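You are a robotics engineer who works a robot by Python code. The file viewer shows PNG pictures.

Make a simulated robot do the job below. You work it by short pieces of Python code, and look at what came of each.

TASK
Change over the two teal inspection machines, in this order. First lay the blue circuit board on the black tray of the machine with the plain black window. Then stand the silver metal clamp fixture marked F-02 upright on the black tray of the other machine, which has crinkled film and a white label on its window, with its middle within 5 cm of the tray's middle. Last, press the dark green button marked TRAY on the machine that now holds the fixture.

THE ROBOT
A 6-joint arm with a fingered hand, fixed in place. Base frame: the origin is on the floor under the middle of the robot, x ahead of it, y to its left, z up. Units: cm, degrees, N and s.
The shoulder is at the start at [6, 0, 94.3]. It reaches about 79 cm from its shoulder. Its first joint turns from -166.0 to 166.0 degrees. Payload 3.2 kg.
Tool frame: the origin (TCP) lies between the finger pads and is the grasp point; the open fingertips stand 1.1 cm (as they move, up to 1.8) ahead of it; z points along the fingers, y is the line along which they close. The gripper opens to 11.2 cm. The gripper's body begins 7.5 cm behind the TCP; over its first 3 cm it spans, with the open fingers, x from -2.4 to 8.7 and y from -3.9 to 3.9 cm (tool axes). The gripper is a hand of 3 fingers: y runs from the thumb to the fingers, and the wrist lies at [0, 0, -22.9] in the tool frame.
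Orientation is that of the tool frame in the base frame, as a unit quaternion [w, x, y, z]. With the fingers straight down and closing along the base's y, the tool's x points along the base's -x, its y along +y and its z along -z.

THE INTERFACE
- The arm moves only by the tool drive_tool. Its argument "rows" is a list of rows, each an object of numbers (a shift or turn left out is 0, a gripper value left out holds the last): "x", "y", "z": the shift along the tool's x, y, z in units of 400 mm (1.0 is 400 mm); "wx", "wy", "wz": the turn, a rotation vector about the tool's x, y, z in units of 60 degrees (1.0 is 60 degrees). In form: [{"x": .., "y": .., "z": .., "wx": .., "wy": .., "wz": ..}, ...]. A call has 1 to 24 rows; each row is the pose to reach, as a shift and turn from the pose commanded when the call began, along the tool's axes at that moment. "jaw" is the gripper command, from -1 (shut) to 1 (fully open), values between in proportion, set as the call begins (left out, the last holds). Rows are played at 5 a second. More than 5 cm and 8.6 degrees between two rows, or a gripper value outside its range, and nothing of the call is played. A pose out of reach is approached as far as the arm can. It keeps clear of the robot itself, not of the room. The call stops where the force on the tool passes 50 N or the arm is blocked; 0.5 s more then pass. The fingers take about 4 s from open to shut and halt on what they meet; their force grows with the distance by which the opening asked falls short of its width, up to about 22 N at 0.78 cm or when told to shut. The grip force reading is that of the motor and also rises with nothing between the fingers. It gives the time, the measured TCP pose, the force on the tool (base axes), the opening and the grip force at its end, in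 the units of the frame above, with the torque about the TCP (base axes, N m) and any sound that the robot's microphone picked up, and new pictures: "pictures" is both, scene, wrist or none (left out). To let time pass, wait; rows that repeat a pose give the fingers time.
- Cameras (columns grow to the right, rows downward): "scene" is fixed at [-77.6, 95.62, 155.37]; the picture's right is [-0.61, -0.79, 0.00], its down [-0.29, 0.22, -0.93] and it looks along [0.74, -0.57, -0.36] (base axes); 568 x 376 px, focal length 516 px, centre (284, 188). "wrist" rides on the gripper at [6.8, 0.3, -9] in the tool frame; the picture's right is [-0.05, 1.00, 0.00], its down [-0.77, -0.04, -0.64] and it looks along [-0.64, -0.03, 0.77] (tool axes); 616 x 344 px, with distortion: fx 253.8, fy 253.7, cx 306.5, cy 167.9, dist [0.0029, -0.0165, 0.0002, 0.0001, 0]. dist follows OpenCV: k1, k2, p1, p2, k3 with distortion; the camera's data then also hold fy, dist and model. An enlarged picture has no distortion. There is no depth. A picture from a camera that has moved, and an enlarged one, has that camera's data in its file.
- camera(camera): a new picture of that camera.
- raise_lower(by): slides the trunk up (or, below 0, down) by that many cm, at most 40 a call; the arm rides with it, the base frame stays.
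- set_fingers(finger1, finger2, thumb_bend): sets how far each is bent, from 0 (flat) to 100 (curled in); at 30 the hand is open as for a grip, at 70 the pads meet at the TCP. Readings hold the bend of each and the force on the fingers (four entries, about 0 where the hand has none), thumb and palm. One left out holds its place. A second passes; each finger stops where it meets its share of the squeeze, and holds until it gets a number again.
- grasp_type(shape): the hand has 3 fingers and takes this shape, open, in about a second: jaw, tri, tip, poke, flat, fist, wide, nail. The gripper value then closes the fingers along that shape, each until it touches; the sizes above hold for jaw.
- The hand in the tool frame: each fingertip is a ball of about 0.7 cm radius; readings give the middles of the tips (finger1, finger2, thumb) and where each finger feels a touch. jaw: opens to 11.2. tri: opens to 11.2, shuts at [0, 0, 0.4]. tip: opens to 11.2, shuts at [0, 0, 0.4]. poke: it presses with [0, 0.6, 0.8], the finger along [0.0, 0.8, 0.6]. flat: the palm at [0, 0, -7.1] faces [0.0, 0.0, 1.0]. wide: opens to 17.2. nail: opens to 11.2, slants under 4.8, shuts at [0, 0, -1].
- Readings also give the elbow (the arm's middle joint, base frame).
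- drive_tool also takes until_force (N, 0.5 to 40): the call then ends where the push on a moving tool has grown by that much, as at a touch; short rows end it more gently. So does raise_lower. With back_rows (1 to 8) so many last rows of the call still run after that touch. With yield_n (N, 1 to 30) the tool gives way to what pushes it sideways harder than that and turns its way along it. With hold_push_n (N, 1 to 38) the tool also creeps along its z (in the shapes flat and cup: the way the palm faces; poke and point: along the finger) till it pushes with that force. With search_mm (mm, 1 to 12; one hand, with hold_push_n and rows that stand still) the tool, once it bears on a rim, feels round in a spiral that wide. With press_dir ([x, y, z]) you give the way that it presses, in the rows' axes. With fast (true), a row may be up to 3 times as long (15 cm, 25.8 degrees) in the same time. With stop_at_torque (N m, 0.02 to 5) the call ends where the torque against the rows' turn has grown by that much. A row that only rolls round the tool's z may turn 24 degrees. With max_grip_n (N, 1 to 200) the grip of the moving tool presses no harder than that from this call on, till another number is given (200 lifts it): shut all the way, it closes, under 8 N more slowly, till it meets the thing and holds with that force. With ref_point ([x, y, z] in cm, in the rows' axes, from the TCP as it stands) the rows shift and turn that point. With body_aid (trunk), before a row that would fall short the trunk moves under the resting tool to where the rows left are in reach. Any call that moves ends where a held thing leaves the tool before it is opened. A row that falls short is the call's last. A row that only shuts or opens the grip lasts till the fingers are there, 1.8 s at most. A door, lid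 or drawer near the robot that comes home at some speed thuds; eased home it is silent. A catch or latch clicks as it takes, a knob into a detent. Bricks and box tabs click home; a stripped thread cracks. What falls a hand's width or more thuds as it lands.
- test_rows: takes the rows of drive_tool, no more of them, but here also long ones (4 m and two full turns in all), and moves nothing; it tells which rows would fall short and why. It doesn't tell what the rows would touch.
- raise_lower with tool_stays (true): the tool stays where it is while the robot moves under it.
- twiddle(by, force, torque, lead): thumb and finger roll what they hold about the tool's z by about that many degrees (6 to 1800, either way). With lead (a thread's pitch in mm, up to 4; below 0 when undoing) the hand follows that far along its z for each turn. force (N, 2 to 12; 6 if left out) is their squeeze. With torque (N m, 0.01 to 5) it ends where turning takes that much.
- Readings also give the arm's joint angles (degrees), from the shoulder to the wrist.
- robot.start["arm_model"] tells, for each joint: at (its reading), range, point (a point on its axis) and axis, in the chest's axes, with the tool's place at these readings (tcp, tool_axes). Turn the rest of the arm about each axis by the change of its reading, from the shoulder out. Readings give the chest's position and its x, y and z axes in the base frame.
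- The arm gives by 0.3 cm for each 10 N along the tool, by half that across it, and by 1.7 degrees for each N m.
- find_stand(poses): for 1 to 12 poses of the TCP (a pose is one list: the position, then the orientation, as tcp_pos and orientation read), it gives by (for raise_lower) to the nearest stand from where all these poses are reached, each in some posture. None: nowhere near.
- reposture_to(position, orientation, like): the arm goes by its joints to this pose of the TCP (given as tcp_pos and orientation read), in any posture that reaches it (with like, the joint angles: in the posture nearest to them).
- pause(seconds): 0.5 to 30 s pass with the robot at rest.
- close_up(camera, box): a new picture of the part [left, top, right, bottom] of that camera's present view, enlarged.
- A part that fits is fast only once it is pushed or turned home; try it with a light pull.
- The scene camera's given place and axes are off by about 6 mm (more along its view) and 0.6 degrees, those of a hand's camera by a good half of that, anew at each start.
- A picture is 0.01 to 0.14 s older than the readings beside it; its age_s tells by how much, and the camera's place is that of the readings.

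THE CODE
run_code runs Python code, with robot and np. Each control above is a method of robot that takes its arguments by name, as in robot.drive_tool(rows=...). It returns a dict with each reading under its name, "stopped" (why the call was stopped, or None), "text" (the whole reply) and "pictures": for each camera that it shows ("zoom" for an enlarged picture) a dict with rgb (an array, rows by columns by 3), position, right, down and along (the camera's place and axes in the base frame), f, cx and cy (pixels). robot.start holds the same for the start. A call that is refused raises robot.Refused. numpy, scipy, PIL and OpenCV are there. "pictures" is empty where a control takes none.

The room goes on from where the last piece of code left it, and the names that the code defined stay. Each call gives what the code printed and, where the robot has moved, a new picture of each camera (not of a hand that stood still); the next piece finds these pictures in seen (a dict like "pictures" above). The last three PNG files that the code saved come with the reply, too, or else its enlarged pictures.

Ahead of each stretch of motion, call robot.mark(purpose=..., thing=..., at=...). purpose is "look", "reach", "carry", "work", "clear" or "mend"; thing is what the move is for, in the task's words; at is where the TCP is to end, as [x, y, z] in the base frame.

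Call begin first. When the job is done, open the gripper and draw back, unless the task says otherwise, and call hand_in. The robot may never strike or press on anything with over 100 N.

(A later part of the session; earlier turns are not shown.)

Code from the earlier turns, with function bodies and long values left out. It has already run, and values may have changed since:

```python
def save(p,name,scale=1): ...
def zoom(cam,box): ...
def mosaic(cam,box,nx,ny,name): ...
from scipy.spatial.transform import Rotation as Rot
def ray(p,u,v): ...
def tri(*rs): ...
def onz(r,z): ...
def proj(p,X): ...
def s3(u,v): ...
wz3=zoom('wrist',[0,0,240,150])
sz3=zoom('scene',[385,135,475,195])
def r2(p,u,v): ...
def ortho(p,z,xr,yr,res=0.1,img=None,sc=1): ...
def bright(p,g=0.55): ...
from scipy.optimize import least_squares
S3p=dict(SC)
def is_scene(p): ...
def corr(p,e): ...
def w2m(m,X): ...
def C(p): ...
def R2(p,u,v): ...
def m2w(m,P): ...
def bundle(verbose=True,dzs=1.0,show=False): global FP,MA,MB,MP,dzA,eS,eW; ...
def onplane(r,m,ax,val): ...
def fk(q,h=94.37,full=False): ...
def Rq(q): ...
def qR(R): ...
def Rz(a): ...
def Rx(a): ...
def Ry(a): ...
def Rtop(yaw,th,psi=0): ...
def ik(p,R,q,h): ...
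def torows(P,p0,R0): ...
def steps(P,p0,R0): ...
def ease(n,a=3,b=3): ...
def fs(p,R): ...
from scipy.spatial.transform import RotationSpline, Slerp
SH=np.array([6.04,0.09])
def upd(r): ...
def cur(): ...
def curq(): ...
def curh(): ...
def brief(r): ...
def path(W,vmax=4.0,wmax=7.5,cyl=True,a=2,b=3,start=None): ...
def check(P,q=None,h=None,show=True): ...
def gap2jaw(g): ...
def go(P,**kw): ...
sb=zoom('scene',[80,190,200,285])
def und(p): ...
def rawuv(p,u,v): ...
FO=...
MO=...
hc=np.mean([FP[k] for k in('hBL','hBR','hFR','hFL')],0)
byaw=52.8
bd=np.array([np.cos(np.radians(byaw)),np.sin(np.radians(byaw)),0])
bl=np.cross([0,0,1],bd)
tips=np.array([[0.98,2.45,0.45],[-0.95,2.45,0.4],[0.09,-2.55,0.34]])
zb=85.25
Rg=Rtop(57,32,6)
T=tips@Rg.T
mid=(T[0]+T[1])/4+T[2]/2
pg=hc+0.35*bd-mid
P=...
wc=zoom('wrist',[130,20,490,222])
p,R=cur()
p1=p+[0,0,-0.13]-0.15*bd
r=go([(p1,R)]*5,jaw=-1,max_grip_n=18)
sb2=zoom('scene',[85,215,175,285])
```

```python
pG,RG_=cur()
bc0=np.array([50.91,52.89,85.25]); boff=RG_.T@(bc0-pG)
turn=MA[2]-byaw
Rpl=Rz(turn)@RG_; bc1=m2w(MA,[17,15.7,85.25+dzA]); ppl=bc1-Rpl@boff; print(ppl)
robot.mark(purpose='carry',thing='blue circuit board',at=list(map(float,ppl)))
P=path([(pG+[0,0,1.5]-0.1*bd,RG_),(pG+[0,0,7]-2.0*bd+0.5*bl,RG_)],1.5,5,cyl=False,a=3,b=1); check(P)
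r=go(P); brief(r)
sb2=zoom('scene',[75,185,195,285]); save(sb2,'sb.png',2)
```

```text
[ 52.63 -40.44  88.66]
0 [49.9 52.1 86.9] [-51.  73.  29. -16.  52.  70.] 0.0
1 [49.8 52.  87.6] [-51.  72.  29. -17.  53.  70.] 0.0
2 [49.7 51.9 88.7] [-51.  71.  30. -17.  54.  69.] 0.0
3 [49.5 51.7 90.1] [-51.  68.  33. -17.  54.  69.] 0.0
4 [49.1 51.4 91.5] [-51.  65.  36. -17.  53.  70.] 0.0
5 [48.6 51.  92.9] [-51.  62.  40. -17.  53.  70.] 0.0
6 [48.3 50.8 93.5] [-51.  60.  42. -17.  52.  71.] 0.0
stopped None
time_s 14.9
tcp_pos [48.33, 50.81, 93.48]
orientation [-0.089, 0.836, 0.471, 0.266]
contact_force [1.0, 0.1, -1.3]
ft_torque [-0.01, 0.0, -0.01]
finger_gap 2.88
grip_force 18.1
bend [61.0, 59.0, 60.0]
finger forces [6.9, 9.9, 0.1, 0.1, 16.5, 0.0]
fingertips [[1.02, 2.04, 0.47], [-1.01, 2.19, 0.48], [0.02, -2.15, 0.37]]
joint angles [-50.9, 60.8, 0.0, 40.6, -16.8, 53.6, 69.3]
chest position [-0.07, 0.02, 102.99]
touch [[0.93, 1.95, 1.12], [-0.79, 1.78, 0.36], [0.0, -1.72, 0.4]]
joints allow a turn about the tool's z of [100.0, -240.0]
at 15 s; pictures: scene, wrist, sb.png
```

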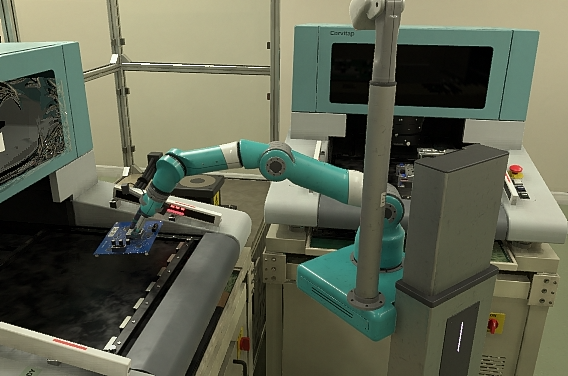

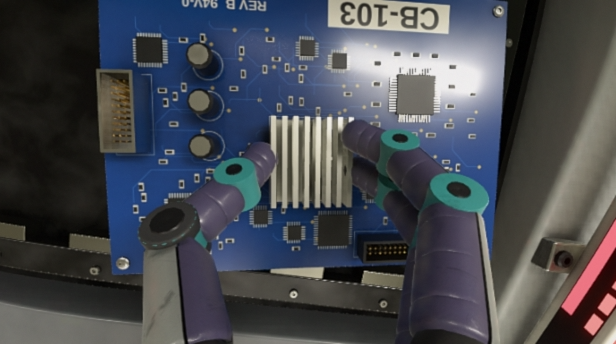

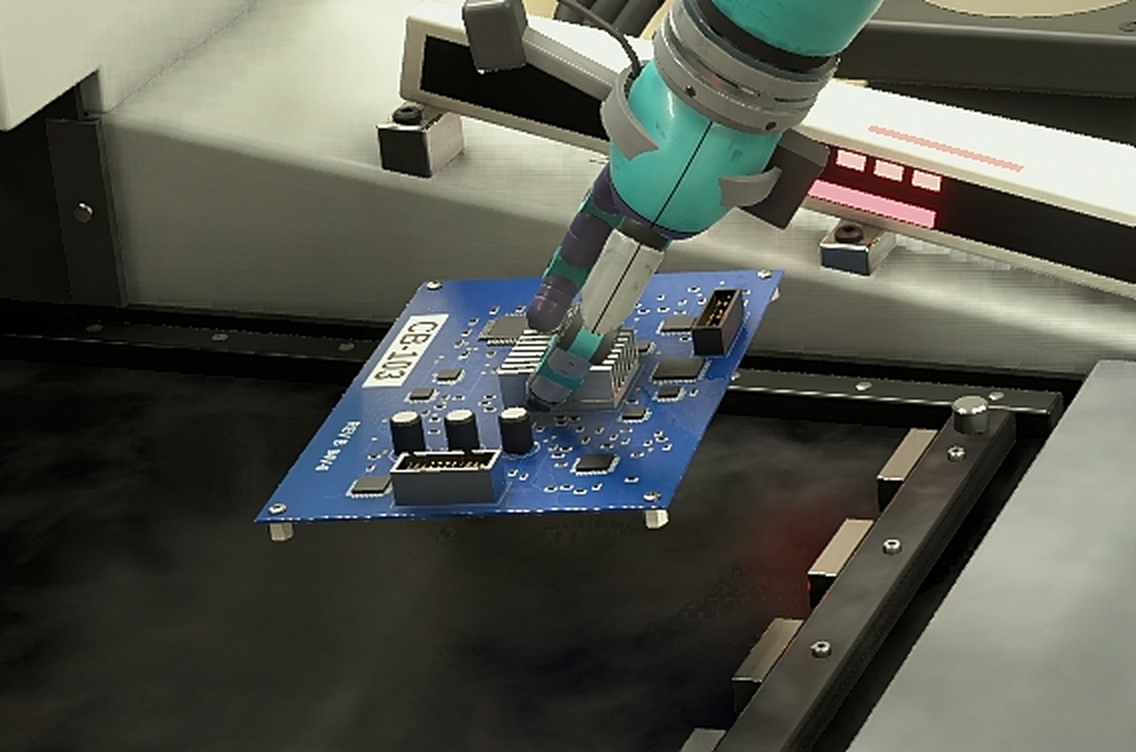

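```python
def cylp(az,rr,z): return np.array([SH[0]+rr*np.cos(np.radians(az)),SH[1]+rr*np.sin(np.radians(az)),z])
def azr(p): return np.degrees(np.arctan2(p[1]-SH[1],p[0]-SH[0])),np.hypot(*(p[:2]-SH))
print(azr(pG),azr(ppl),turn)
a0=azr(pG)[0];a1=azr(ppl)[0]
def Rat(az): return Rz(turn*(az-a0)/(a1-a0))@RG_
W=[(cylp(45,63,100.5),Rat(45)),(cylp(30,62,102),Rat(30)),(cylp(-22,61.5,103),Rat(-22)),(cylp(-37,61.5,102),Rat(-37)),(ppl+[0,0,9.5],Rpl)]
P=path(W,4.8,7,a=2,b=2); check(P); print(len(P),steps(P,*cur()))
print(robot.test_rows(rows=torows(P[::2],*cur()))['text'])
# light curtain tops
for m,uv,l in ((MB,(347,556),-33.5),(MB,(660,636),-33.5),(MA,(957,423),33.5),(MA,(934,549),33.5)):
    print(onplane(R2(S3p,*uv),m,1,l))
```

```text
(np.float64(49.87941856986506), np.float64(68.00141469116653)) (np.float64(-41.02115536545727), np.float64(61.754287774600705)) -98.02012989744665
0 [48.5 50.  94.8] [-50.  58.  43. -16.  54.  69.] 0.0
1 [48.9 48.2 97.4] [-49.  53.  47. -17.  54.  69.] 0.0
2 [ 50.4  44.9 100.4] [-46.  48.  51. -18.  56.  69.] 0.0
3 [ 53.2  41.2 101.2] [-42.  46.  52. -18.  56.  70.] 0.0
4 [ 55.9  37.3 101.6] [-38.  45.  53. -19.  57.  70.] 0.0
5 [ 58.4  33.3 101.9] [-33.  45.  54. -19.  57.  71.] 0.0
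6 [ 60.7  29.2 102.1] [-29.  45.  54. -19.  57.  71.] 0.0
7 [ 62.7  24.9 102.2] [-25.  44.  54. -20.  57.  72.] 0.0
8 [ 64.4  20.5 102.4] [-21.  44.  54. -20.  57.  72.] 0.0
9 [ 65.7  15.9 102.5] [-16.  44.  54. -20.  58.  73.] 0.0
10 [ 66.7  11.3 102.6] [-12.  44.  54. -21.  58.  73.] 0.0
11 [ 67.3   6.6 102.7] [ -8.  44.  54. -21.  58.  74.] 0.0
12 [ 67.6   1.8 102.8] [ -3.  44.  54. -22.  58.  74.] 0.0
13 [ 67.5  -2.9 102.9] [  1.  44.  54. -22.  58.  75.] 0.0
14 [ 67.1  -7.6 102.9] [  5.  44.  54. -22.  58.  75.] 0.0
15 [ 66.3 -12.3 103. ] [ 10.  44.  54. -23.  59.  76.] 0.0
16 [ 65.2 -16.9 103. ] [ 14.  44.  54. -23.  59.  76.] 0.0
17 [ 63.7 -21.4 103. ] [ 18.  44.  54. -23.  59.  77.] 0.0
18 [ 61.8 -25.8 103. ] [ 23.  44.  54. -24.  59.  77.] 0.0
19 [ 59.7 -30.  102.8] [ 27.  44.  54. -24.  59.  78.] 0.0
20 [ 57.2 -34.  102.4] [ 31.  44.  55. -24.  58.  79.] 0.0
21 [ 54.5 -37.8 101.6] [ 36.  44.  56. -24.  56.  80.] 0.0
22 [ 53.2 -39.6  99.4] [ 38.  45.  59. -23.  51.  83.] 0.0
23 [ 52.6 -40.4  98.2] [ 38.  45.  61. -23.  49.  84.] 0.0
24 (np.float64(4.741562529111119), np.float64(4.763631954793764))
every row is in reach
fingertips at the last pose, as now bent (base frame): [[52.4, -41.8, 99.8], [51.0, -41.0, 98.7], [54.4, -38.1, 98.9]]
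[ 25.15 -33.5   98.82]
[ -7.42 -33.5   92.19]
[25.28 33.5  99.72]
[-5.2  33.5  93.24]
at 15 s; pictures: scene, wrist
```

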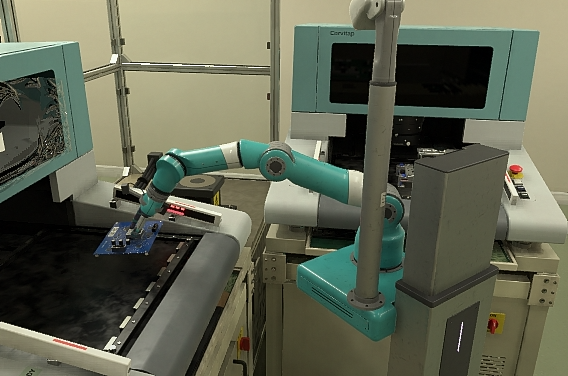

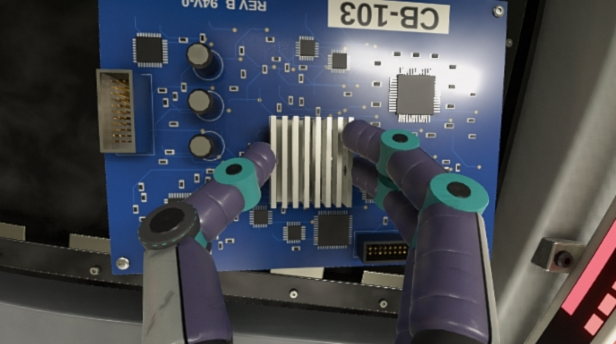

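```python
W=[(cylp(46,62,102),Rat(46)),(cylp(32,60,105),Rat(32)),(cylp(-22,59.5,106),Rat(-22)),(cylp(-36,60.5,104.5),Rat(-36)),(ppl+[0,0,11],Rpl)]
P=path(W,4.9,7,a=2,b=2); check(P,show=False); print(len(P),steps(P,*cur()))
t=robot.test_rows(rows=torows(P[-24:],*cur()))['text']; print(t)
if t.startswith('every'):
    r=go(P); brief(r)
    wd=zoom('wrist',[0,0,616,344]); save(wd,'wb.png',2)
    sb3=zoom('scene',[300,100,440,210]); save(sb3,'sb.png',2)
```

```text
24 (np.float64(4.752604252505506), np.float64(4.9355971802250025))
every row is in reach
fingertips at the last pose, as now bent (base frame): [[51.8, -42.6, 100.1], [50.4, -41.8, 99.0], [53.9, -38.9, 99.2]]
stopped None
time_s 20.0
tcp_pos [52.04, -40.64, 99.62]
orientation [0.145, 0.902, -0.325, 0.243]
contact_force [0.3, 0.5, -1.3]
ft_torque [0.02, -0.02, 0.0]
finger_gap 2.88
grip_force 17.9
bend [61.0, 59.0, 60.0]
finger forces [6.8, 10.0, 0.0, 0.0, 16.7, 0.0]
fingertips [[1.02, 2.04, 0.47], [-1.01, 2.19, 0.48], [0.02, -2.15, 0.37]]
joint angles [39.0, 44.2, 0.0, 59.9, -22.7, 51.3, 82.0]
chest position [-0.05, -0.01, 102.99]
touch [[0.97, 1.88, 1.24], [-0.99, 1.74, 0.41], [-0.12, -1.79, 0.45]]
joints allow a turn about the tool's z of [90.0, -250.0]
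at 20 s; pictures: scene, wrist, wb.png, sb.png
```

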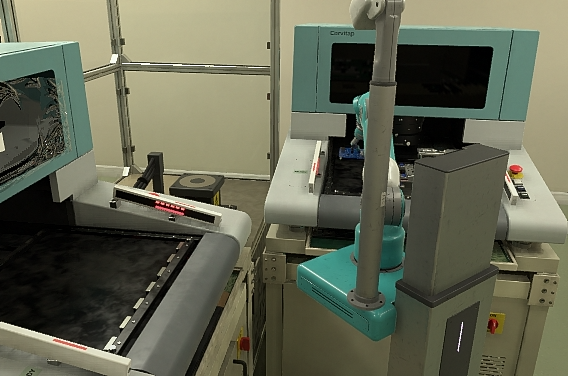

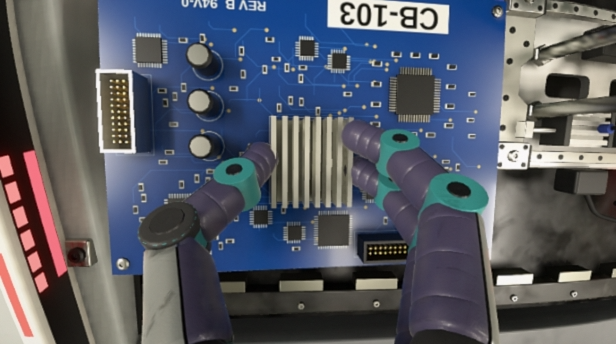

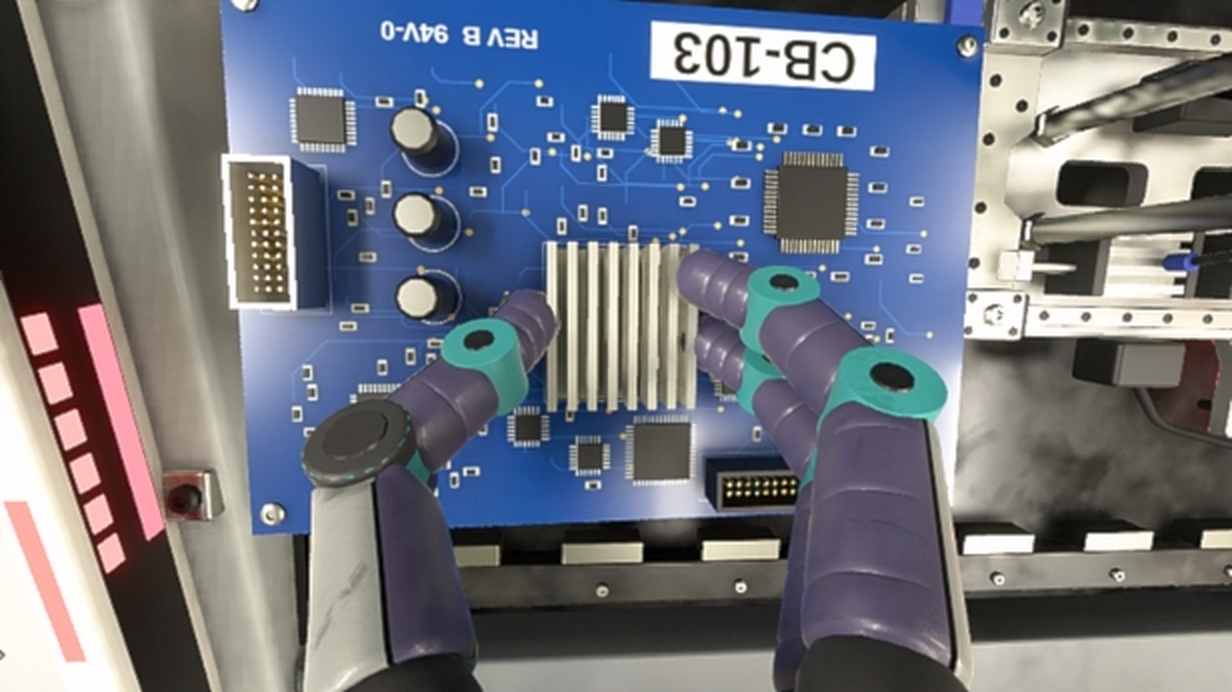

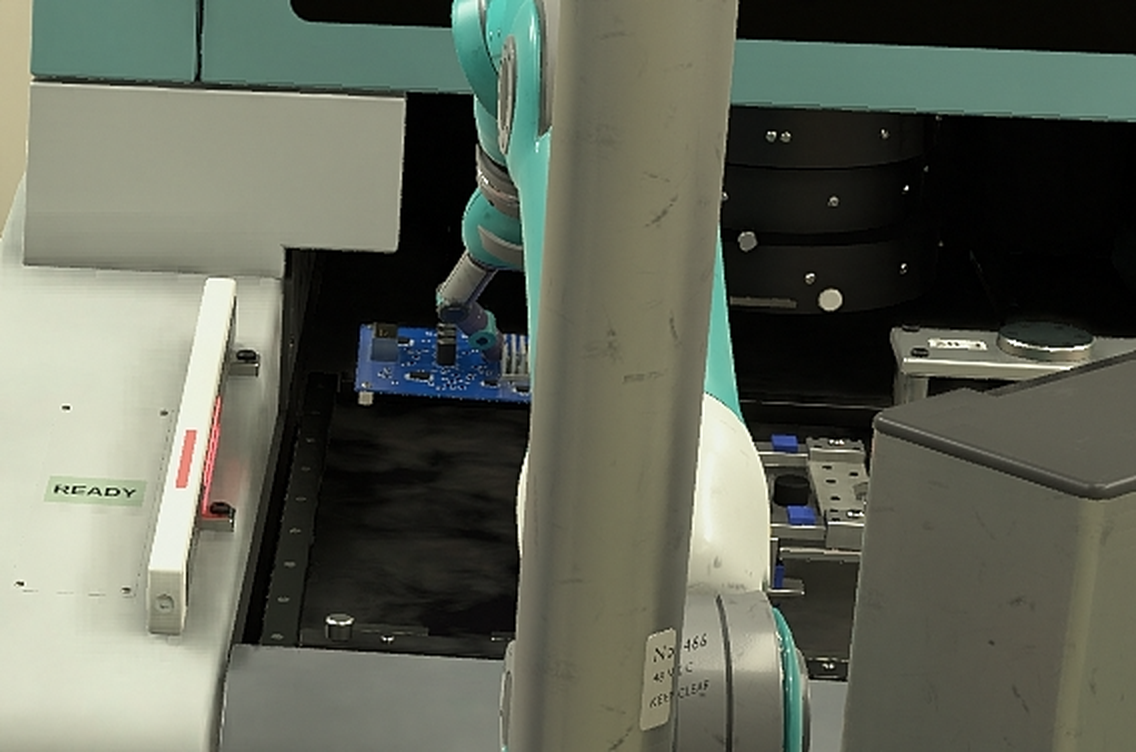

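```python
MO+=[('A','f2',1,wd,602,590),('A','f3',1,wd,740,586),('A','f3',-1,wd,998,578),('A','f2',-1,wd,1119,575)]
FO+=[('xs1',wd,995,315),('xs1',sz3,343,503),('xs2',wd,1033,14),('xs2',sz3,308,371),('xh1',wd,996,80),('xh1',sz3,291,418),('xh2',wd,1021,107),('xh2',sz3,340,431),('xh3',wd,989,138),('xh3',sz3,297,444),('xh4',wd,981,207),('xh4',sz3,304,475),
('xf1',sz3,166,645),('xf1',wz3,122,316),('xf2',sz3,141,505),('xf2',wz3,95,570),
('hBL',wc,479,344),('hBR',wc,762,352),('hFR',wc,747,652),('hFL',wc,477,651),('c1',wc,235,131),('c2',wc,239,289),('c3',wc,242,443),('lab',wc,684,35)]
bundle(show=True,dzs=3)
for k in FP:
    if k[0]=='x': print(k,w2m(MA,FP[k]))
bs4=onz(R2(sb,571,671),FP['bs3'][2])
def fitpose(ob,R0,t0,c0):
    def f(x):
        R=Rot.from_rotvec(x[:3]).as_matrix()@R0
        return np.concatenate([(proj(C(p),R@(X-c0)+t0+x[3:])-[u/2,v/2])/p['f']/(0.001 if is_scene(p) else 0.002) for X,p,u,v in ob])
    so=least_squares(f,np.zeros(6)); return Rot.from_rotvec(so.x[:3]).as_matrix()@R0,t0+so.x[3:],np.abs(so.fun).max()
bc0=(FP['bs1']+FP['bs3'])/2-[0,0,.1]
ob=[(FP['bs2'],wd,967,45),(bs4,wd,272,514),(FP['c1'],wd,412,129),(FP['c2'],wd,415,213),(FP['c3'],wd,417,296),(FP['lab'],wd,651,78),(FP['hBL'],wd,547,242),(FP['hFL'],wd,547,410),(FP['hFR'],wd,695,408),(bs4,sb3,367,385)]
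p,R=cur(); Rb,tb,e=fitpose(ob,R@RG_.T,p,bc0); print(tb,w2m(MA,tb),Rb[:,2],e,Rot.from_matrix(Rb).as_euler('ZYX',degrees=True))
```

```text
rms 0.38780926318842507 max 1.7707812103090914 105
eS [ 0.51 -0.54  0.69  0.24 -0.31 -0.73] eW [-0.14  0.05 -0.53 -0.33  0.05 -0.23] A [ 30.28 -40.92 -45.  ] B [30.51 52.43 45.13] dz 2.1606861460258764
f1 [-0.16 22.5  86.47]
f2 [-0.19 14.99 86.5 ]
f3 [-0.18  7.51 86.47]
gb [37.98 23.63 96.77]
hb [ 38.32  46.39 106.46]
ht [ 37.76  45.33 140.4 ]
knob [ 0.   25.   87.25]
s1 [ 0.06 28.17 86.06]
s2 [ 5.55 28.19 86.07]
s3 [11.01 28.2  86.08]
s4 [16.49 28.21 86.1 ]
start [10.52 38.47 90.98]
stop [ 5.77 38.48 90.26]
tray [ 1.22 38.45 89.58]
bc1 [54.47 41.23 85.65]
bs1 [54.4  42.1  85.75]
bs2 [62.06 52.28 85.79]
bs3 [47.06 63.56 85.77]
c1 [48.4  58.42 87.04]
c2 [47.28 56.91 87.08]
c3 [46.12 55.39 87.06]
hBL [49.3  54.65 87.18]
hBR [52.21 52.46 87.24]
hFL [46.89 51.44 87.15]
hFR [49.79 49.28 87.26]
lab [54.15 56.58 85.67]
xf1 [ 41.97 -49.06  87.18]
xf2 [ 50.78 -57.77  87.25]
xh1 [ 46.88 -59.97  90.9 ]
xh2 [ 45.17 -60.21  90.86]
xh3 [ 45.15 -58.25  90.88]
xh4 [ 43.03 -56.1   90.91]
xs1 [ 39.16 -53.1   91.68]
xs2 [ 48.11 -62.05  91.68]
xf1 [14.02  2.51 87.18]
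xf2 [26.41  2.58 87.25]
xh1 [25.21 -1.73 90.9 ]
xh2 [24.16 -3.11 90.86]
xh3 [22.77 -1.74 90.88]
xh4 [19.75 -1.72 90.91]
xs1 [14.9  -2.33 91.68]
xs2 [27.54 -2.33 91.68]
[ 52.49 -41.75  98.58] [16.29 15.12 98.58] [ 0.01 -0.04  1.  ] 1.4168566274590717 [-97.23   2.48  -0.71]
at 20 s; pictures: none, as the robot has not moved
```

```python
p,R=cur()
Rwant=Rz(-45.05-53.0); D=Rwant@Rb.T; Rpl=D@R
tgt=m2w(MA,[16.3,15.3,0]); off=D@(p-tb); ppl=tgt+off; ppl[2]=88.66; print(ppl,off)
robot.mark(purpose='carry',thing='blue circuit board',at=list(map(float,ppl)))
P=path([(ppl+[0,0,5.5],Rpl),(ppl+[0,0,1.2],Rpl)],2.0,3,cyl=False,a=2,b=2)
r=go(P); print(r['stopped'],r['tcp_pos'],r['contact_force'])
if not r['stopped']:
    r=go([(ppl+[0,0,z],Rpl) for z in np.r_[0.9,0.65,np.arange(0.45,-0.7,-0.13)]],until_force=2.5); brief(r)
we=zoom('wrist',[0,0,616,344]); save(we,'wb.png',2)
sb4=zoom('scene',[300,130,420,210]); save(sb4,'sb.png',2)
```

```text
[ 52.19 -40.47  88.66] [-0.44  1.16  0.98]
None [52.57, -40.34, 89.77] [0.2, -0.5, -0.6]
stopped stopped in row 9: the force on the tool changed by as much as was asked; the commanded pose now lies on the row's line, as far along as the tool got
time_s 24.1
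tcp_pos [52.1, -40.36, 88.74]
orientation [0.168, 0.894, -0.328, 0.254]
contact_force [-0.1, -0.8, 0.8]
ft_torque [-0.01, -0.05, 0.01]
finger_gap 2.88
grip_force 18.1
bend [61.0, 59.0, 60.0]
finger forces [7.2, 10.4, 0.0, 0.0, 17.1, 0.0]
fingertips [[1.02, 2.04, 0.47], [-1.01, 2.19, 0.48], [0.02, -2.15, 0.37]]
joint angles [37.9, 50.5, 0.0, 73.7, -30.3, 26.9, 104.6]
chest position [-0.08, 0.01, 102.99]
touch [[0.87, 1.88, 1.16], [-0.9, 1.73, 0.45], [-0.02, -1.7, 0.35]]
joints allow a turn about the tool's z of [70.0, -270.0]
stopped in row 9 the force on the tool changed by as much as was asked; the commanded pose now lies on the row's line, as far along as the tool got
at 24 s; pictures: scene, wrist, wb.png, sb.png
```

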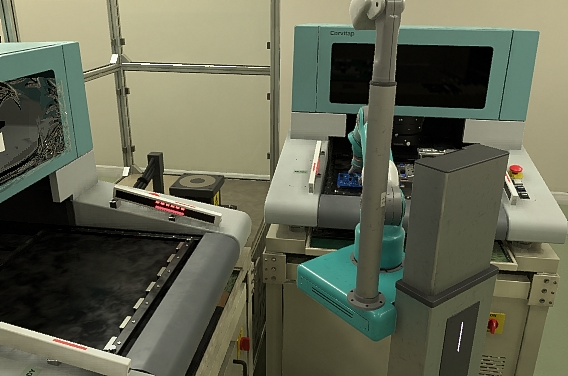

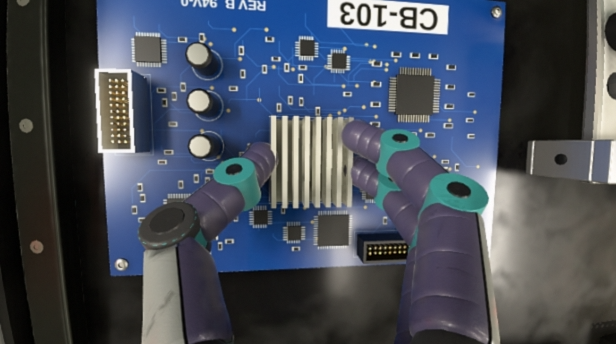

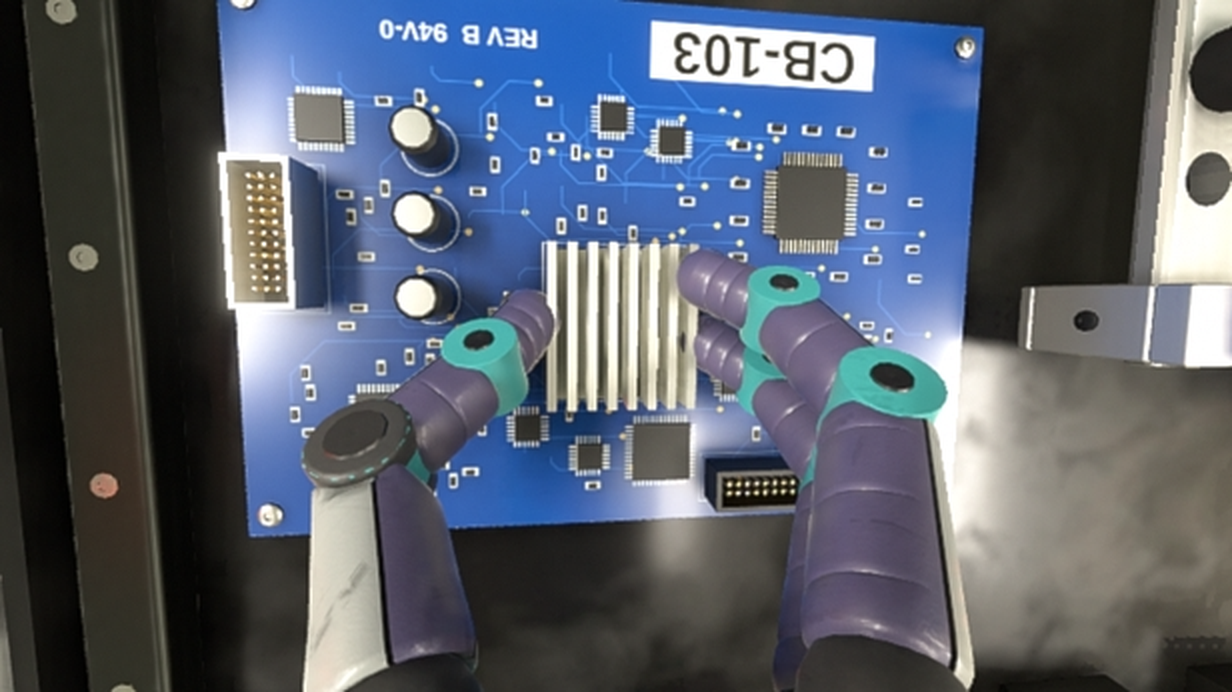

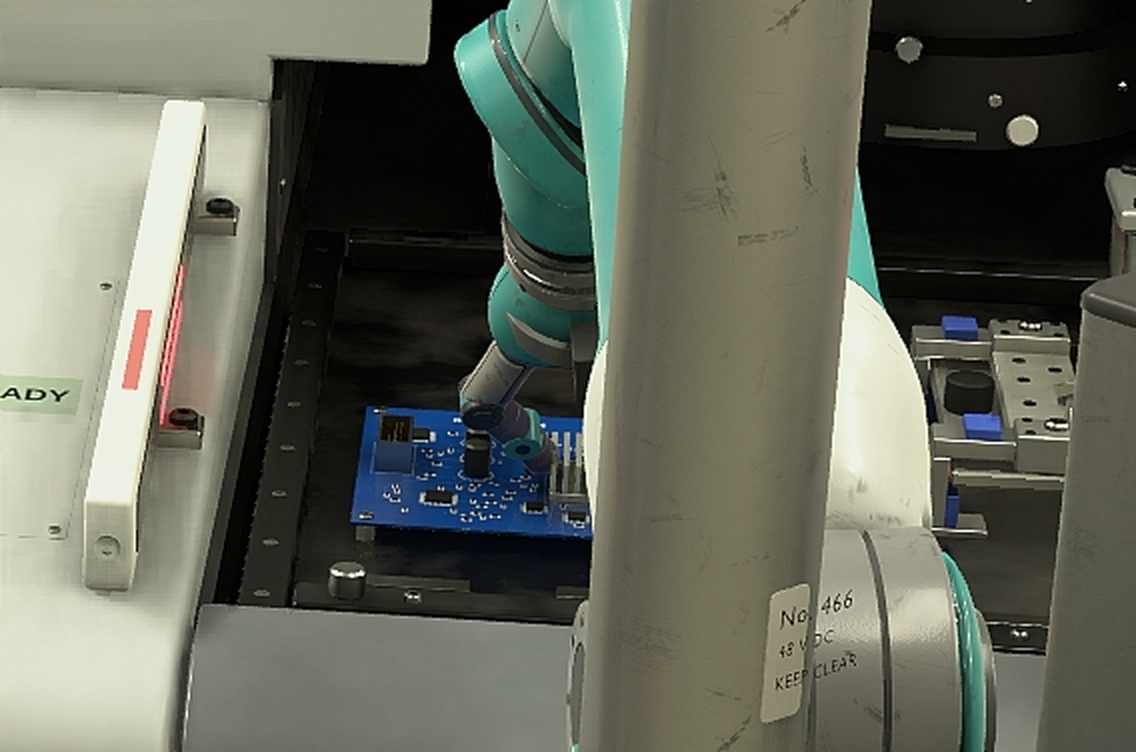

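```python
def Rside(yaw,pitch,roll=0):
    # z out, y down (two fingers below, thumb on top), x right
    return Rz(yaw)@Ry(pitch)@Rx(roll)@np.array([[0,-1,0],[0,0,-1],[1,0,0]]).T
print('posts',w2m(MA,onz(R2(wd,1045,128),90.3)),w2m(MA,onz(R2(wd,1032,234),90.3)))
scr=[(444,162),(461,207),(915,185),(943,232)]
for z in (99.6,99.8,100,100.2):
    Xs=np.array([w2m(MA,onz(R2(sz3,*uv),z)) for uv in scr]); print(z,Xs.mean(0),Xs[:,:2].ravel())
print('puck top',onplane(R2(sz3,692,175),MA,0,21.2),onplane(R2(sz3,603,173),MA,0,21.2),onplane(R2(sz3,781,179),MA,0,21.2))
print('plate front edge',onplane(R2(sz3,700,236),MA,0,18.0),onplane(R2(sz3,700,262),MA,0,18.0))
print('fittings',onplane(R2(sz3,597,450),MA,0,16.7),onplane(R2(sz3,763,455),MA,0,16.7),'hose',onplane(R2(sz3,620,331),MA,0,21),onplane(R2(sz3,705,337),MA,0,21))
print('box,cable',[w2m(MA,onz(R2(wd,*uv),z)) for uv,z in (((1115,388),90),((1145,410),89),((1230,443),88))])
p,R=cur()
fc=m2w(MA,[21.2,-12.2,99.3]); Rf=Rside(-45+13,8); pf=fc-Rf[:,2]*1.0; ppre=pf-Rf[:,2]*8.0
P1=path([(p+[0,0,4]-0.3*Rz(-45)[:,0],R)],1.8,5,cyl=False,a=2,b=0); q=check(P1)
qe,e=ik(ppre,Rf,[75,60,70,110,45,40],curh()); print(qe,e,w2m(MA,ppre))
Rm=Rot.from_matrix([R,Rf]); Rm=Slerp([0,1],Rm)(0.45).as_matrix()
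P2=path([(m2w(MA,[10,8,98.5]),Rz(4)@Slerp([0,1],Rot.from_matrix([R,Rf]))(0.2).as_matrix()),(m2w(MA,[8,-5,100.5]),Rz(3)@Slerp([0,1],Rot.from_matrix([R,Rf]))(0.65).as_matrix()),(ppre,Rf)],3,6,cyl=False,a=1,b=3,start=P1[-1]); check(P2,q)
```

```text
posts [23.53 -4.98 90.3 ] [18.71 -5.04 90.3 ]
99.6 [ 22.07 -12.42  99.6 ] [ 24.51  -5.42  19.7   -5.44  24.5  -19.4   19.58 -19.4 ]
99.8 [ 21.38 -12.3   99.8 ] [ 23.81  -5.33  19.02  -5.35  23.79 -19.26  18.9  -19.26]
100 [ 20.69 -12.19 100.  ] [ 23.1   -5.24  18.34  -5.26  23.09 -19.12  18.22 -19.12]
100.2 [ 19.99 -12.07 100.2 ] [ 22.4   -5.15  17.65  -5.17  22.39 -18.98  17.53 -18.98]
puck top [ 21.2  -12.27 100.51] [ 21.2   -9.68 100.44] [ 21.2  -14.86 100.52]
plate front edge [ 18.   -12.18  99.57] [ 18.   -12.27  98.77]
fittings [16.7  -9.75 93.17] [ 16.7  -14.54  93.3 ] hose [ 21.   -10.69  95.58] [ 21.   -13.2   95.52]
box,cable [array([ 11.18, -11.08,  90.  ]), array([  9.74, -14.38,  89.  ]), array([  7.49, -21.63,  88.  ])]
0 [ 52.1 -40.3  89.2] [ 38.  50.  74. -30.  27. 104.] 0.0
1 [ 52.  -40.3  90.1] [ 38.  49.  74. -29.  28. 103.] 0.0
2 [ 52.  -40.2  91.4] [ 38.  47.  73. -29.  30. 101.] 0.0
3 [ 51.9 -40.1  92.7] [ 38.  46.  73. -28.  32.  99.] 0.0
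[85.4  53.54 76.21 90.48 67.03 28.97] 5.618753599667044e-13 [ 12.52 -14.21 100.55]
0 [ 50.7 -40.4  93.6] [ 40.  43.  77. -23.  30.  96.] 0.0
1 [ 48.4 -40.8  95.3] [ 43.  38.  82. -10.  26.  86.] 0.0
2 [ 46.1 -41.4  96.9] [48. 34. 87.  6. 25. 72.] 0.0
3 [ 43.7 -42.1  98.3] [53. 31. 91. 24. 25. 56.] 0.0
4 [ 41.7 -42.9  98.8] [57. 30. 93. 38. 28. 42.] 0.0
5 [ 40.  -43.7  99.3] [61. 29. 95. 49. 31. 32.] 0.0
6 [ 38.4 -44.6  99.6] [65. 29. 96. 56. 36. 25.] 0.0
7 [ 37.  -45.5  99.9] [69. 30. 96. 61. 40. 21.] 0.0
8 [ 35.7 -46.5 100.1] [72. 31. 96. 65. 44. 18.] 0.0
9 [ 34.5 -47.5 100.3] [75. 32. 96. 68. 48. 17.] 0.0
10 [ 33.5 -48.6 100.4] [77. 34. 95. 71. 52. 16.] 0.0
11 [ 32.6 -49.8 100.5] [79. 36. 94. 73. 55. 16.] 0.0
12 [ 31.8 -51.2 100.5] [81. 38. 92. 75. 58. 16.] 0.0
13 [ 31.1 -52.6 100.5] [83. 41. 90. 78. 61. 17.] 0.0
14 [ 30.4 -54.1 100.5] [84. 44. 87. 80. 64. 19.] 0.0
15 [ 29.9 -55.6 100.5] [85. 46. 84. 83. 65. 21.] 0.0
16 [ 29.5 -57.3 100.5] [85. 49. 81. 86. 67. 24.] 0.0
17 [ 29.2 -58.5 100.6] [85. 51. 79. 88. 67. 26.] 0.0
18 [ 29.1 -59.4 100.6] [85. 53. 77. 90. 67. 28.] 0.0
19 [ 29.1 -59.8 100.6] [85. 54. 76. 90. 67. 29.] 0.0
at 24 s; pictures: none, as the robot has not moved
```

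```python
p,R=cur()
pw=m2w(MA,[9.5,3.5,99.0]); Rw=Rz(-45)@Ry(-10)@Rz(45)@R; Rw=Rz(2)@Rw
robot.mark(purpose='clear',thing='blue circuit board',at=list(map(float,pw)))
r=upd(robot.drive_tool(rows=[{}],jaw=gap2jaw(4.7))); print(r['stopped'],r['finger_gap'],r['finger forces'],r['contact_force'])
p,R=cur()
P=path([(p+[0,0,3.0],R),(p+[-1.5,-0.6,7],R),(pw,Rw)],3.0,5,cyl=False,a=3,b=2); check(P)
if max(r['finger forces'])<0.6:
    r=go(P); brief(r)
    wf=zoom('wrist',[0,0,616,344]); save(wf,'wb.png',2)
    sb5=zoom('scene',[300,130,440,220]); save(sb5,'sb.png',2)
```

```text
None 4.62 [0.1, 0.0, 0.1, 0.1, 0.1, 0.1] [0.0, -0.1, 0.1]
0 [ 52.1 -40.4  89.4] [ 38.  50.  74. -29.  28. 103.] 0.0
1 [ 52.1 -40.4  90.7] [ 38.  48.  73. -29.  30. 101.] 0.0
2 [ 52.  -40.4  92.7] [ 38.  47.  72. -27.  33.  98.] 0.0
3 [ 51.  -40.8  95.2] [ 39.  44.  72. -25.  36.  93.] 0.0
4 [ 49.1 -41.5  96.8] [ 41.  40.  75. -23.  35.  90.] 0.0
5 [ 46.9 -42.4  97.9] [ 44.  36.  81. -20.  30.  87.] 0.0
6 [ 44.4 -43.3  98.5] [ 47.  33.  87. -14.  24.  83.] 0.0
7 [ 42.  -44.2  98.9] [51. 30. 93. -4. 17. 74.] 0.0
8 [ 40.3 -44.9  99. ] [54. 28. 96.  9. 13. 61.] 0.0
9 [ 39.5 -45.2  99. ] [55. 28. 98. 19. 11. 51.] 0.0
stopped None
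time_s 27.6
tcp_pos [39.41, -45.34, 99.05]
orientation [0.198, 0.871, -0.305, 0.331]
contact_force [0.1, -0.1, -0.2]
ft_torque [0.01, 0.02, 0.04]
finger_gap 4.62
grip_force 0.1
bend [54.0, 53.0, 53.0]
finger forces [0.1, 0.0, 0.0, 0.1, 0.1, 0.0]
fingertips [[1.05, 2.98, 0.32], [-0.98, 3.04, 0.54], [0.0, -3.04, 0.41]]
joint angles [55.0, 27.9, 0.0, 97.7, 17.8, 11.2, 51.9]
chest position [-0.07, 0.01, 102.99]
joints allow a turn about the tool's z of [120.0, -230.0]
at 28 s; pictures: scene, wrist, wb.png, sb.png
```

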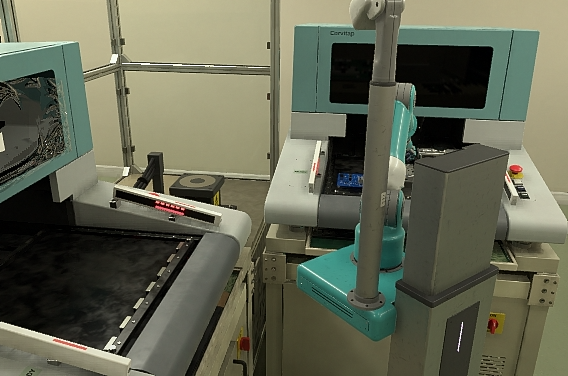

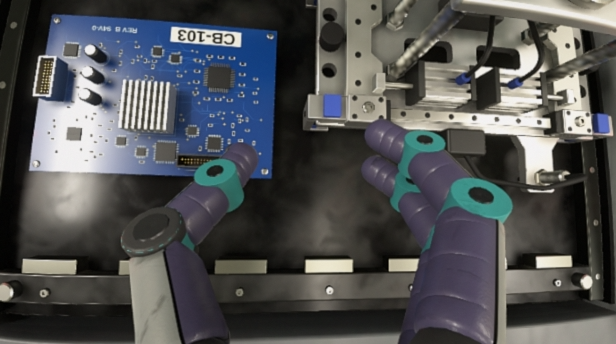

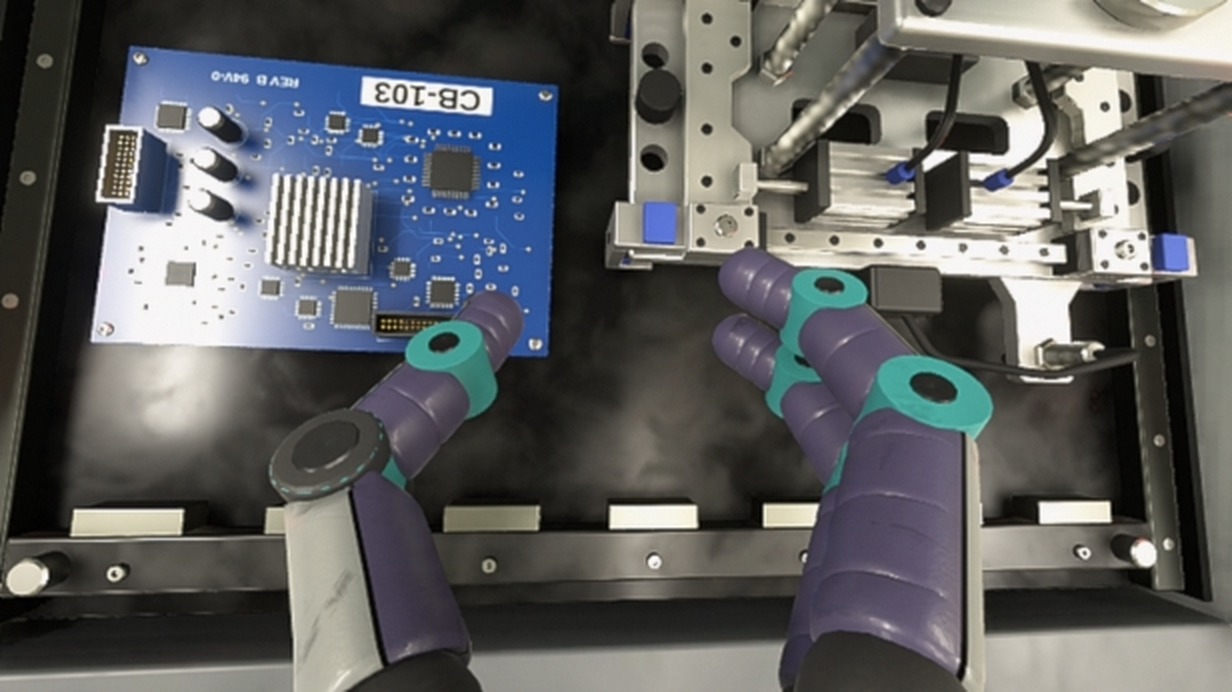

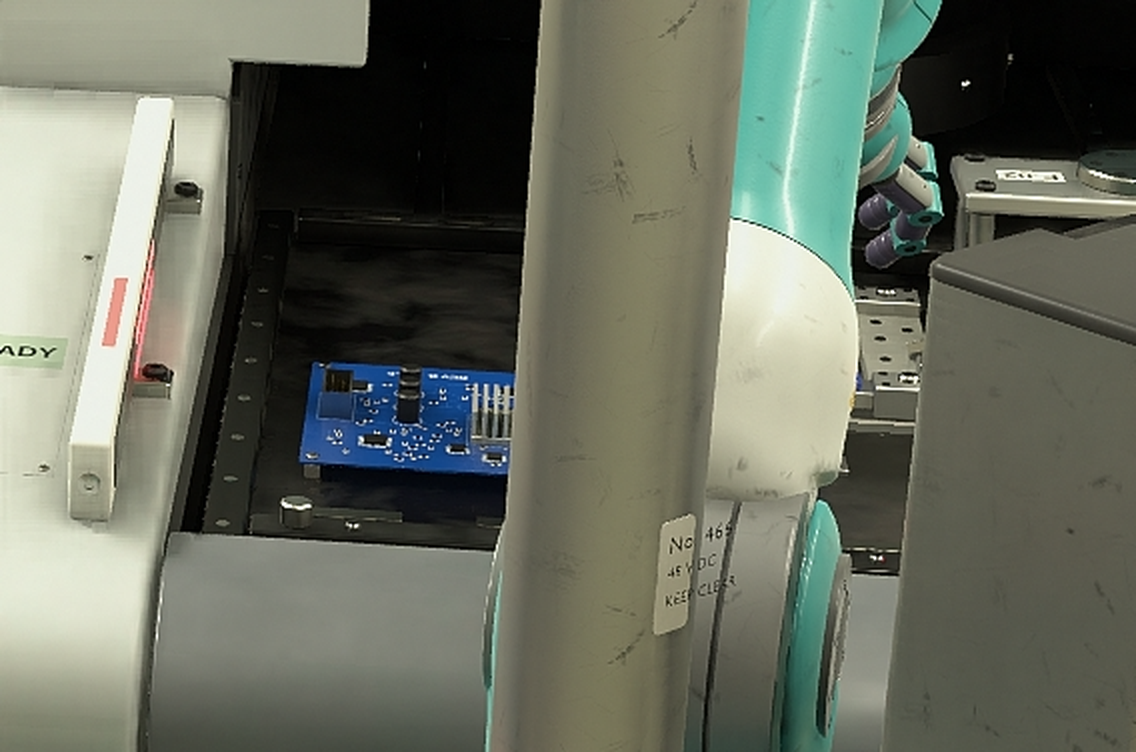

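```python
MO+=[('A','knob',1,wf,27,575),('A','f1',1,wf,116,573),('A','f3',1,wf,488,565),('A','f1',-1,wf,1085,552),('A','knob',-1,wf,1143,553),('A','s1',-1,wf,1169,545),('A','s2',-1,wf,1160,440),('A','s3',-1,wf,1150,341),('A','s3',1,wf,10,301),('A','s4',1,wf,28,178),('A','s3',1,we,104,486),('A','s4',1,we,83,257)]
FO+=[('xs1',wf,727,226),('xh1',wf,707,19),('xh2',wf,735,42),('xh3',wf,707,68),('xh4',wf,707,129),('xfit',wf,906,171),('xfit',sz3,597,451),('xps',wf,934,3),('xps',sz3,461,205)]
bundle(show=True,dzs=3,verbose=False)
for k in FP:
    if k[0]=='x': print(k,w2m(MA,FP[k]))
print(MP['s1'],MP['tray'])
print('right screw',w2m(MA,onz(R2(wf,1125,250),FP['xs1'][2])))
print('puck top',onplane(R2(sz3,692,175),MA,0,21.2))
print('plate front edge',onplane(R2(sz3,700,236),MA,0,18.0),onplane(R2(sz3,700,262),MA,0,18.0))
wg=zoom('wrist',[400,0,616,200]); save(wg,'wb.png',2)
```

```text
rms 0.81159940292582 max 2.8553826017376474 61
eS [ 0.09  0.05  0.69  0.12 -0.2  -0.7 ] eW [-0.07 -0.29  0.46 -0.07 -0.09 -0.07] A [ 30.42 -41.08 -45.04] B [30.87 52.6  44.99] dz 2.081725166166366
   ('A', 'knob', 1, np.False_) [-1.61  0.49]
   ('A', 'f2', 1, np.False_) [-2.05 -0.25]
   ('B', 'f1', -1, np.False_) [2.54 0.53]
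   ('B', 'f2', -1, np.False_) [ 1.12 -1.66]
   ('A', 'knob', -1, np.False_) [ 1.57 -0.08]
   ('A', 's3', 1, np.False_) [ 2.86 -0.4 ]
   ('A', 's4', 1, np.False_) [ 2.64 -0.76]
   ('A', 's3', 1, np.False_) [-1.8 -0. ]
   ('hBL', np.False_) [-1.52  1.7 ]
   ('hBR', np.False_) [-1.52  0.9 ]
   ('hFL', np.False_) [-0.62  1.76]
   ('c2', np.False_) [-1.11  1.92]
   ('lab', np.False_) [-0.8   1.56]
   ('xh1', np.False_) [-2.03  1.19]
   ('xh3', np.False_) [-1.99  1.17]
   ('xh4', np.False_) [-1.73  1.06]
   ('xh1', np.False_) [ 1.75 -1.77]
   ('xh2', np.False_) [ 1.68 -1.  ]
   ('xh3', np.False_) [ 1.52 -1.58]
bc1 [54.88 41.28 84.52]
bs1 [54.81 42.16 84.63]
bs2 [62.55 52.36 84.63]
bs3 [47.41 63.76 84.74]
c1 [48.69 58.58 86.03]
c2 [47.57 57.06 86.07]
c3 [46.4  55.54 86.07]
hBL [49.58 54.79 86.17]
hBR [52.49 52.59 86.22]
hFL [47.16 51.59 86.14]
hFR [50.06 49.42 86.24]
lab [54.46 56.73 84.61]
xf1 [ 42.05 -49.2   86.02]
xf2 [ 50.85 -57.94  86.08]
xfit [ 35.65 -60.41  91.8 ]
xh1 [ 46.98 -60.24  89.81]
xh2 [ 45.27 -60.45  89.81]
xh3 [ 45.24 -58.5   89.79]
xh4 [ 43.12 -56.34  89.81]
xps [ 39.8  -57.97  98.82]
xs1 [ 39.25 -53.35  90.58]
xs2 [ 48.18 -62.4   90.61]
xf1 [13.97  2.49 86.02]
xf2 [26.36  2.54 86.08]
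xfit [17.37 -9.96 91.8 ]
xh1 [25.25 -1.82 89.81]
xh2 [24.2  -3.18 89.81]
xh3 [22.8  -1.82 89.79]
xh4 [19.77 -1.8  89.81]
xps [18.58 -5.3  98.82]
xs1 [14.92 -2.43 90.58]
xs2 [27.64 -2.5  90.61]
[-0.02 28.26 84.98] [ 1.03 38.59 88.6 ]
right screw [ 14.87 -22.18  90.58]
puck top [ 21.2  -12.37  99.41]
plate front edge [ 18.   -12.27  98.47] [ 18.   -12.37  97.67]
at 28 s; pictures: wb.png
```

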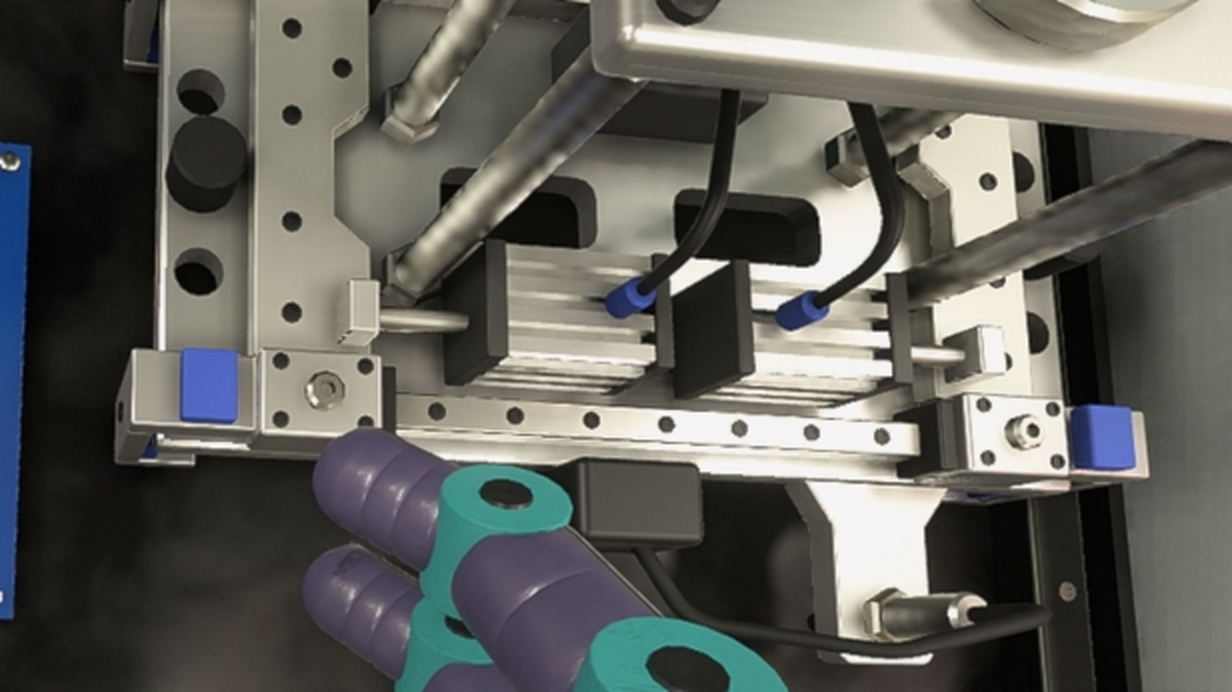

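```python
fc=m2w(MA,[21.25,-12.3,99.1]); Rf=Rside(-45+13,8); pf=fc-Rf[:,2]*1.0; ppre=pf-Rf[:,2]*6.5; ppre[2]=pf[2]+0.3
robot.mark(purpose='reach',thing='silver metal clamp fixture F-02',at=list(map(float,pf)))
p,R=cur(); sl=Slerp([0,1],Rot.from_matrix([R,Rf]))
P=path([(m2w(MA,[9.5,-4.5,99.8]),sl(0.45).as_matrix()),(m2w(MA,[11.5,-11.5,99.8]),sl(0.86).as_matrix()),(ppre,Rf)],2.5,6.5,cyl=False,a=3,b=3); check(P)
t=robot.test_rows(rows=torows(P,*cur()))['text']; print(t)
if t.startswith('every'):
    r=go(P,jaw=gap2jaw(3.4)); brief(r); print(ppre,qR(Rf))
    wh=zoom('wrist',[100,0,510,230]); save(wh,'wb.png',2)
    sb6=zoom('scene',[385,125,475,185]); save(sb6,'sb.png',2)
```

```text
0 [ 39.2 -45.5  99.1] [56. 28. 97. 25. 12. 46.] 0.0
1 [ 38.8 -45.8  99.2] [57. 28. 98. 36. 13. 35.] 0.0
2 [ 38.2 -46.4  99.3] [60. 28. 97. 49. 16. 24.] 0.0
3 [ 37.4 -47.1  99.4] [63. 29. 97. 60. 20. 15.] 0.0
4 [ 36.6 -47.8  99.5] [65. 30. 97. 66. 24. 10.] 0.0
5 [ 35.9 -48.6  99.7] [68. 31. 96. 70. 29.  8.] 0.0
6 [ 35.1 -49.5  99.7] [71. 32. 95. 73. 34.  7.] 0.0
7 [ 34.4 -50.3  99.8] [73. 34. 94. 75. 38.  7.] 0.0
8 [ 33.7 -51.3  99.8] [75. 36. 92. 76. 43.  8.] 0.0
9 [ 33.  -52.1  99.8] [77. 38. 91. 78. 47.  9.] 0.0
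10 [ 32.3 -53.   99.8] [79. 40. 90. 79. 51. 10.] 0.0
11 [ 31.6 -53.9  99.8] [81. 42. 88. 81. 55. 12.] 0.0
12 [ 31.1 -54.8  99.8] [82. 44. 87. 83. 58. 14.] 0.0
13 [ 30.6 -55.9  99.8] [83. 46. 85. 84. 60. 16.] 0.0
14 [ 30.4 -57.   99.8] [84. 49. 82. 86. 63. 19.] 0.0
15 [ 30.4 -58.4  99.8] [84. 52. 79. 88. 64. 23.] 0.0
16 [ 30.4 -59.6  99.7] [84. 54. 75. 90. 65. 27.] 0.0
17 [ 30.4 -60.4  99.6] [84. 56. 73. 91. 65. 29.] 0.0
18 [ 30.4 -60.9  99.5] [84. 57. 71. 91. 65. 31.] 0.0
every row is in reach
fingertips at the last pose, as now bent (base frame): [[30.0, -61.7, 96.5], [31.1, -60.0, 96.5], [31.2, -61.3, 102.5]]
stopped None
time_s 31.9
tcp_pos [30.52, -60.67, 99.41]
orientation [0.319, -0.365, 0.661, -0.572]
contact_force [0.1, 0.4, -0.7]
ft_torque [-0.01, 0.02, 0.01]
finger_gap 3.33
grip_force 0.2
bend [58.0, 58.0, 58.0]
finger forces [0.0, 0.1, 0.0, 0.0, 0.1, 0.0]
fingertips [[0.98, 2.29, 0.42], [-1.02, 2.31, 0.51], [0.03, -2.41, 0.45]]
joint angles [83.7, 56.7, 0.0, 72.3, 91.8, 65.1, 30.3]
chest position [-0.07, -0.0, 102.99]
joints allow a turn about the tool's z of [140.0, -200.0]
[ 30.43 -60.87  99.54] [0.3180637287040685, -0.3658904649840745, 0.6600838720297371, -0.5738021558018339]
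at 32 s; pictures: scene, wrist, wb.png, sb.png
```

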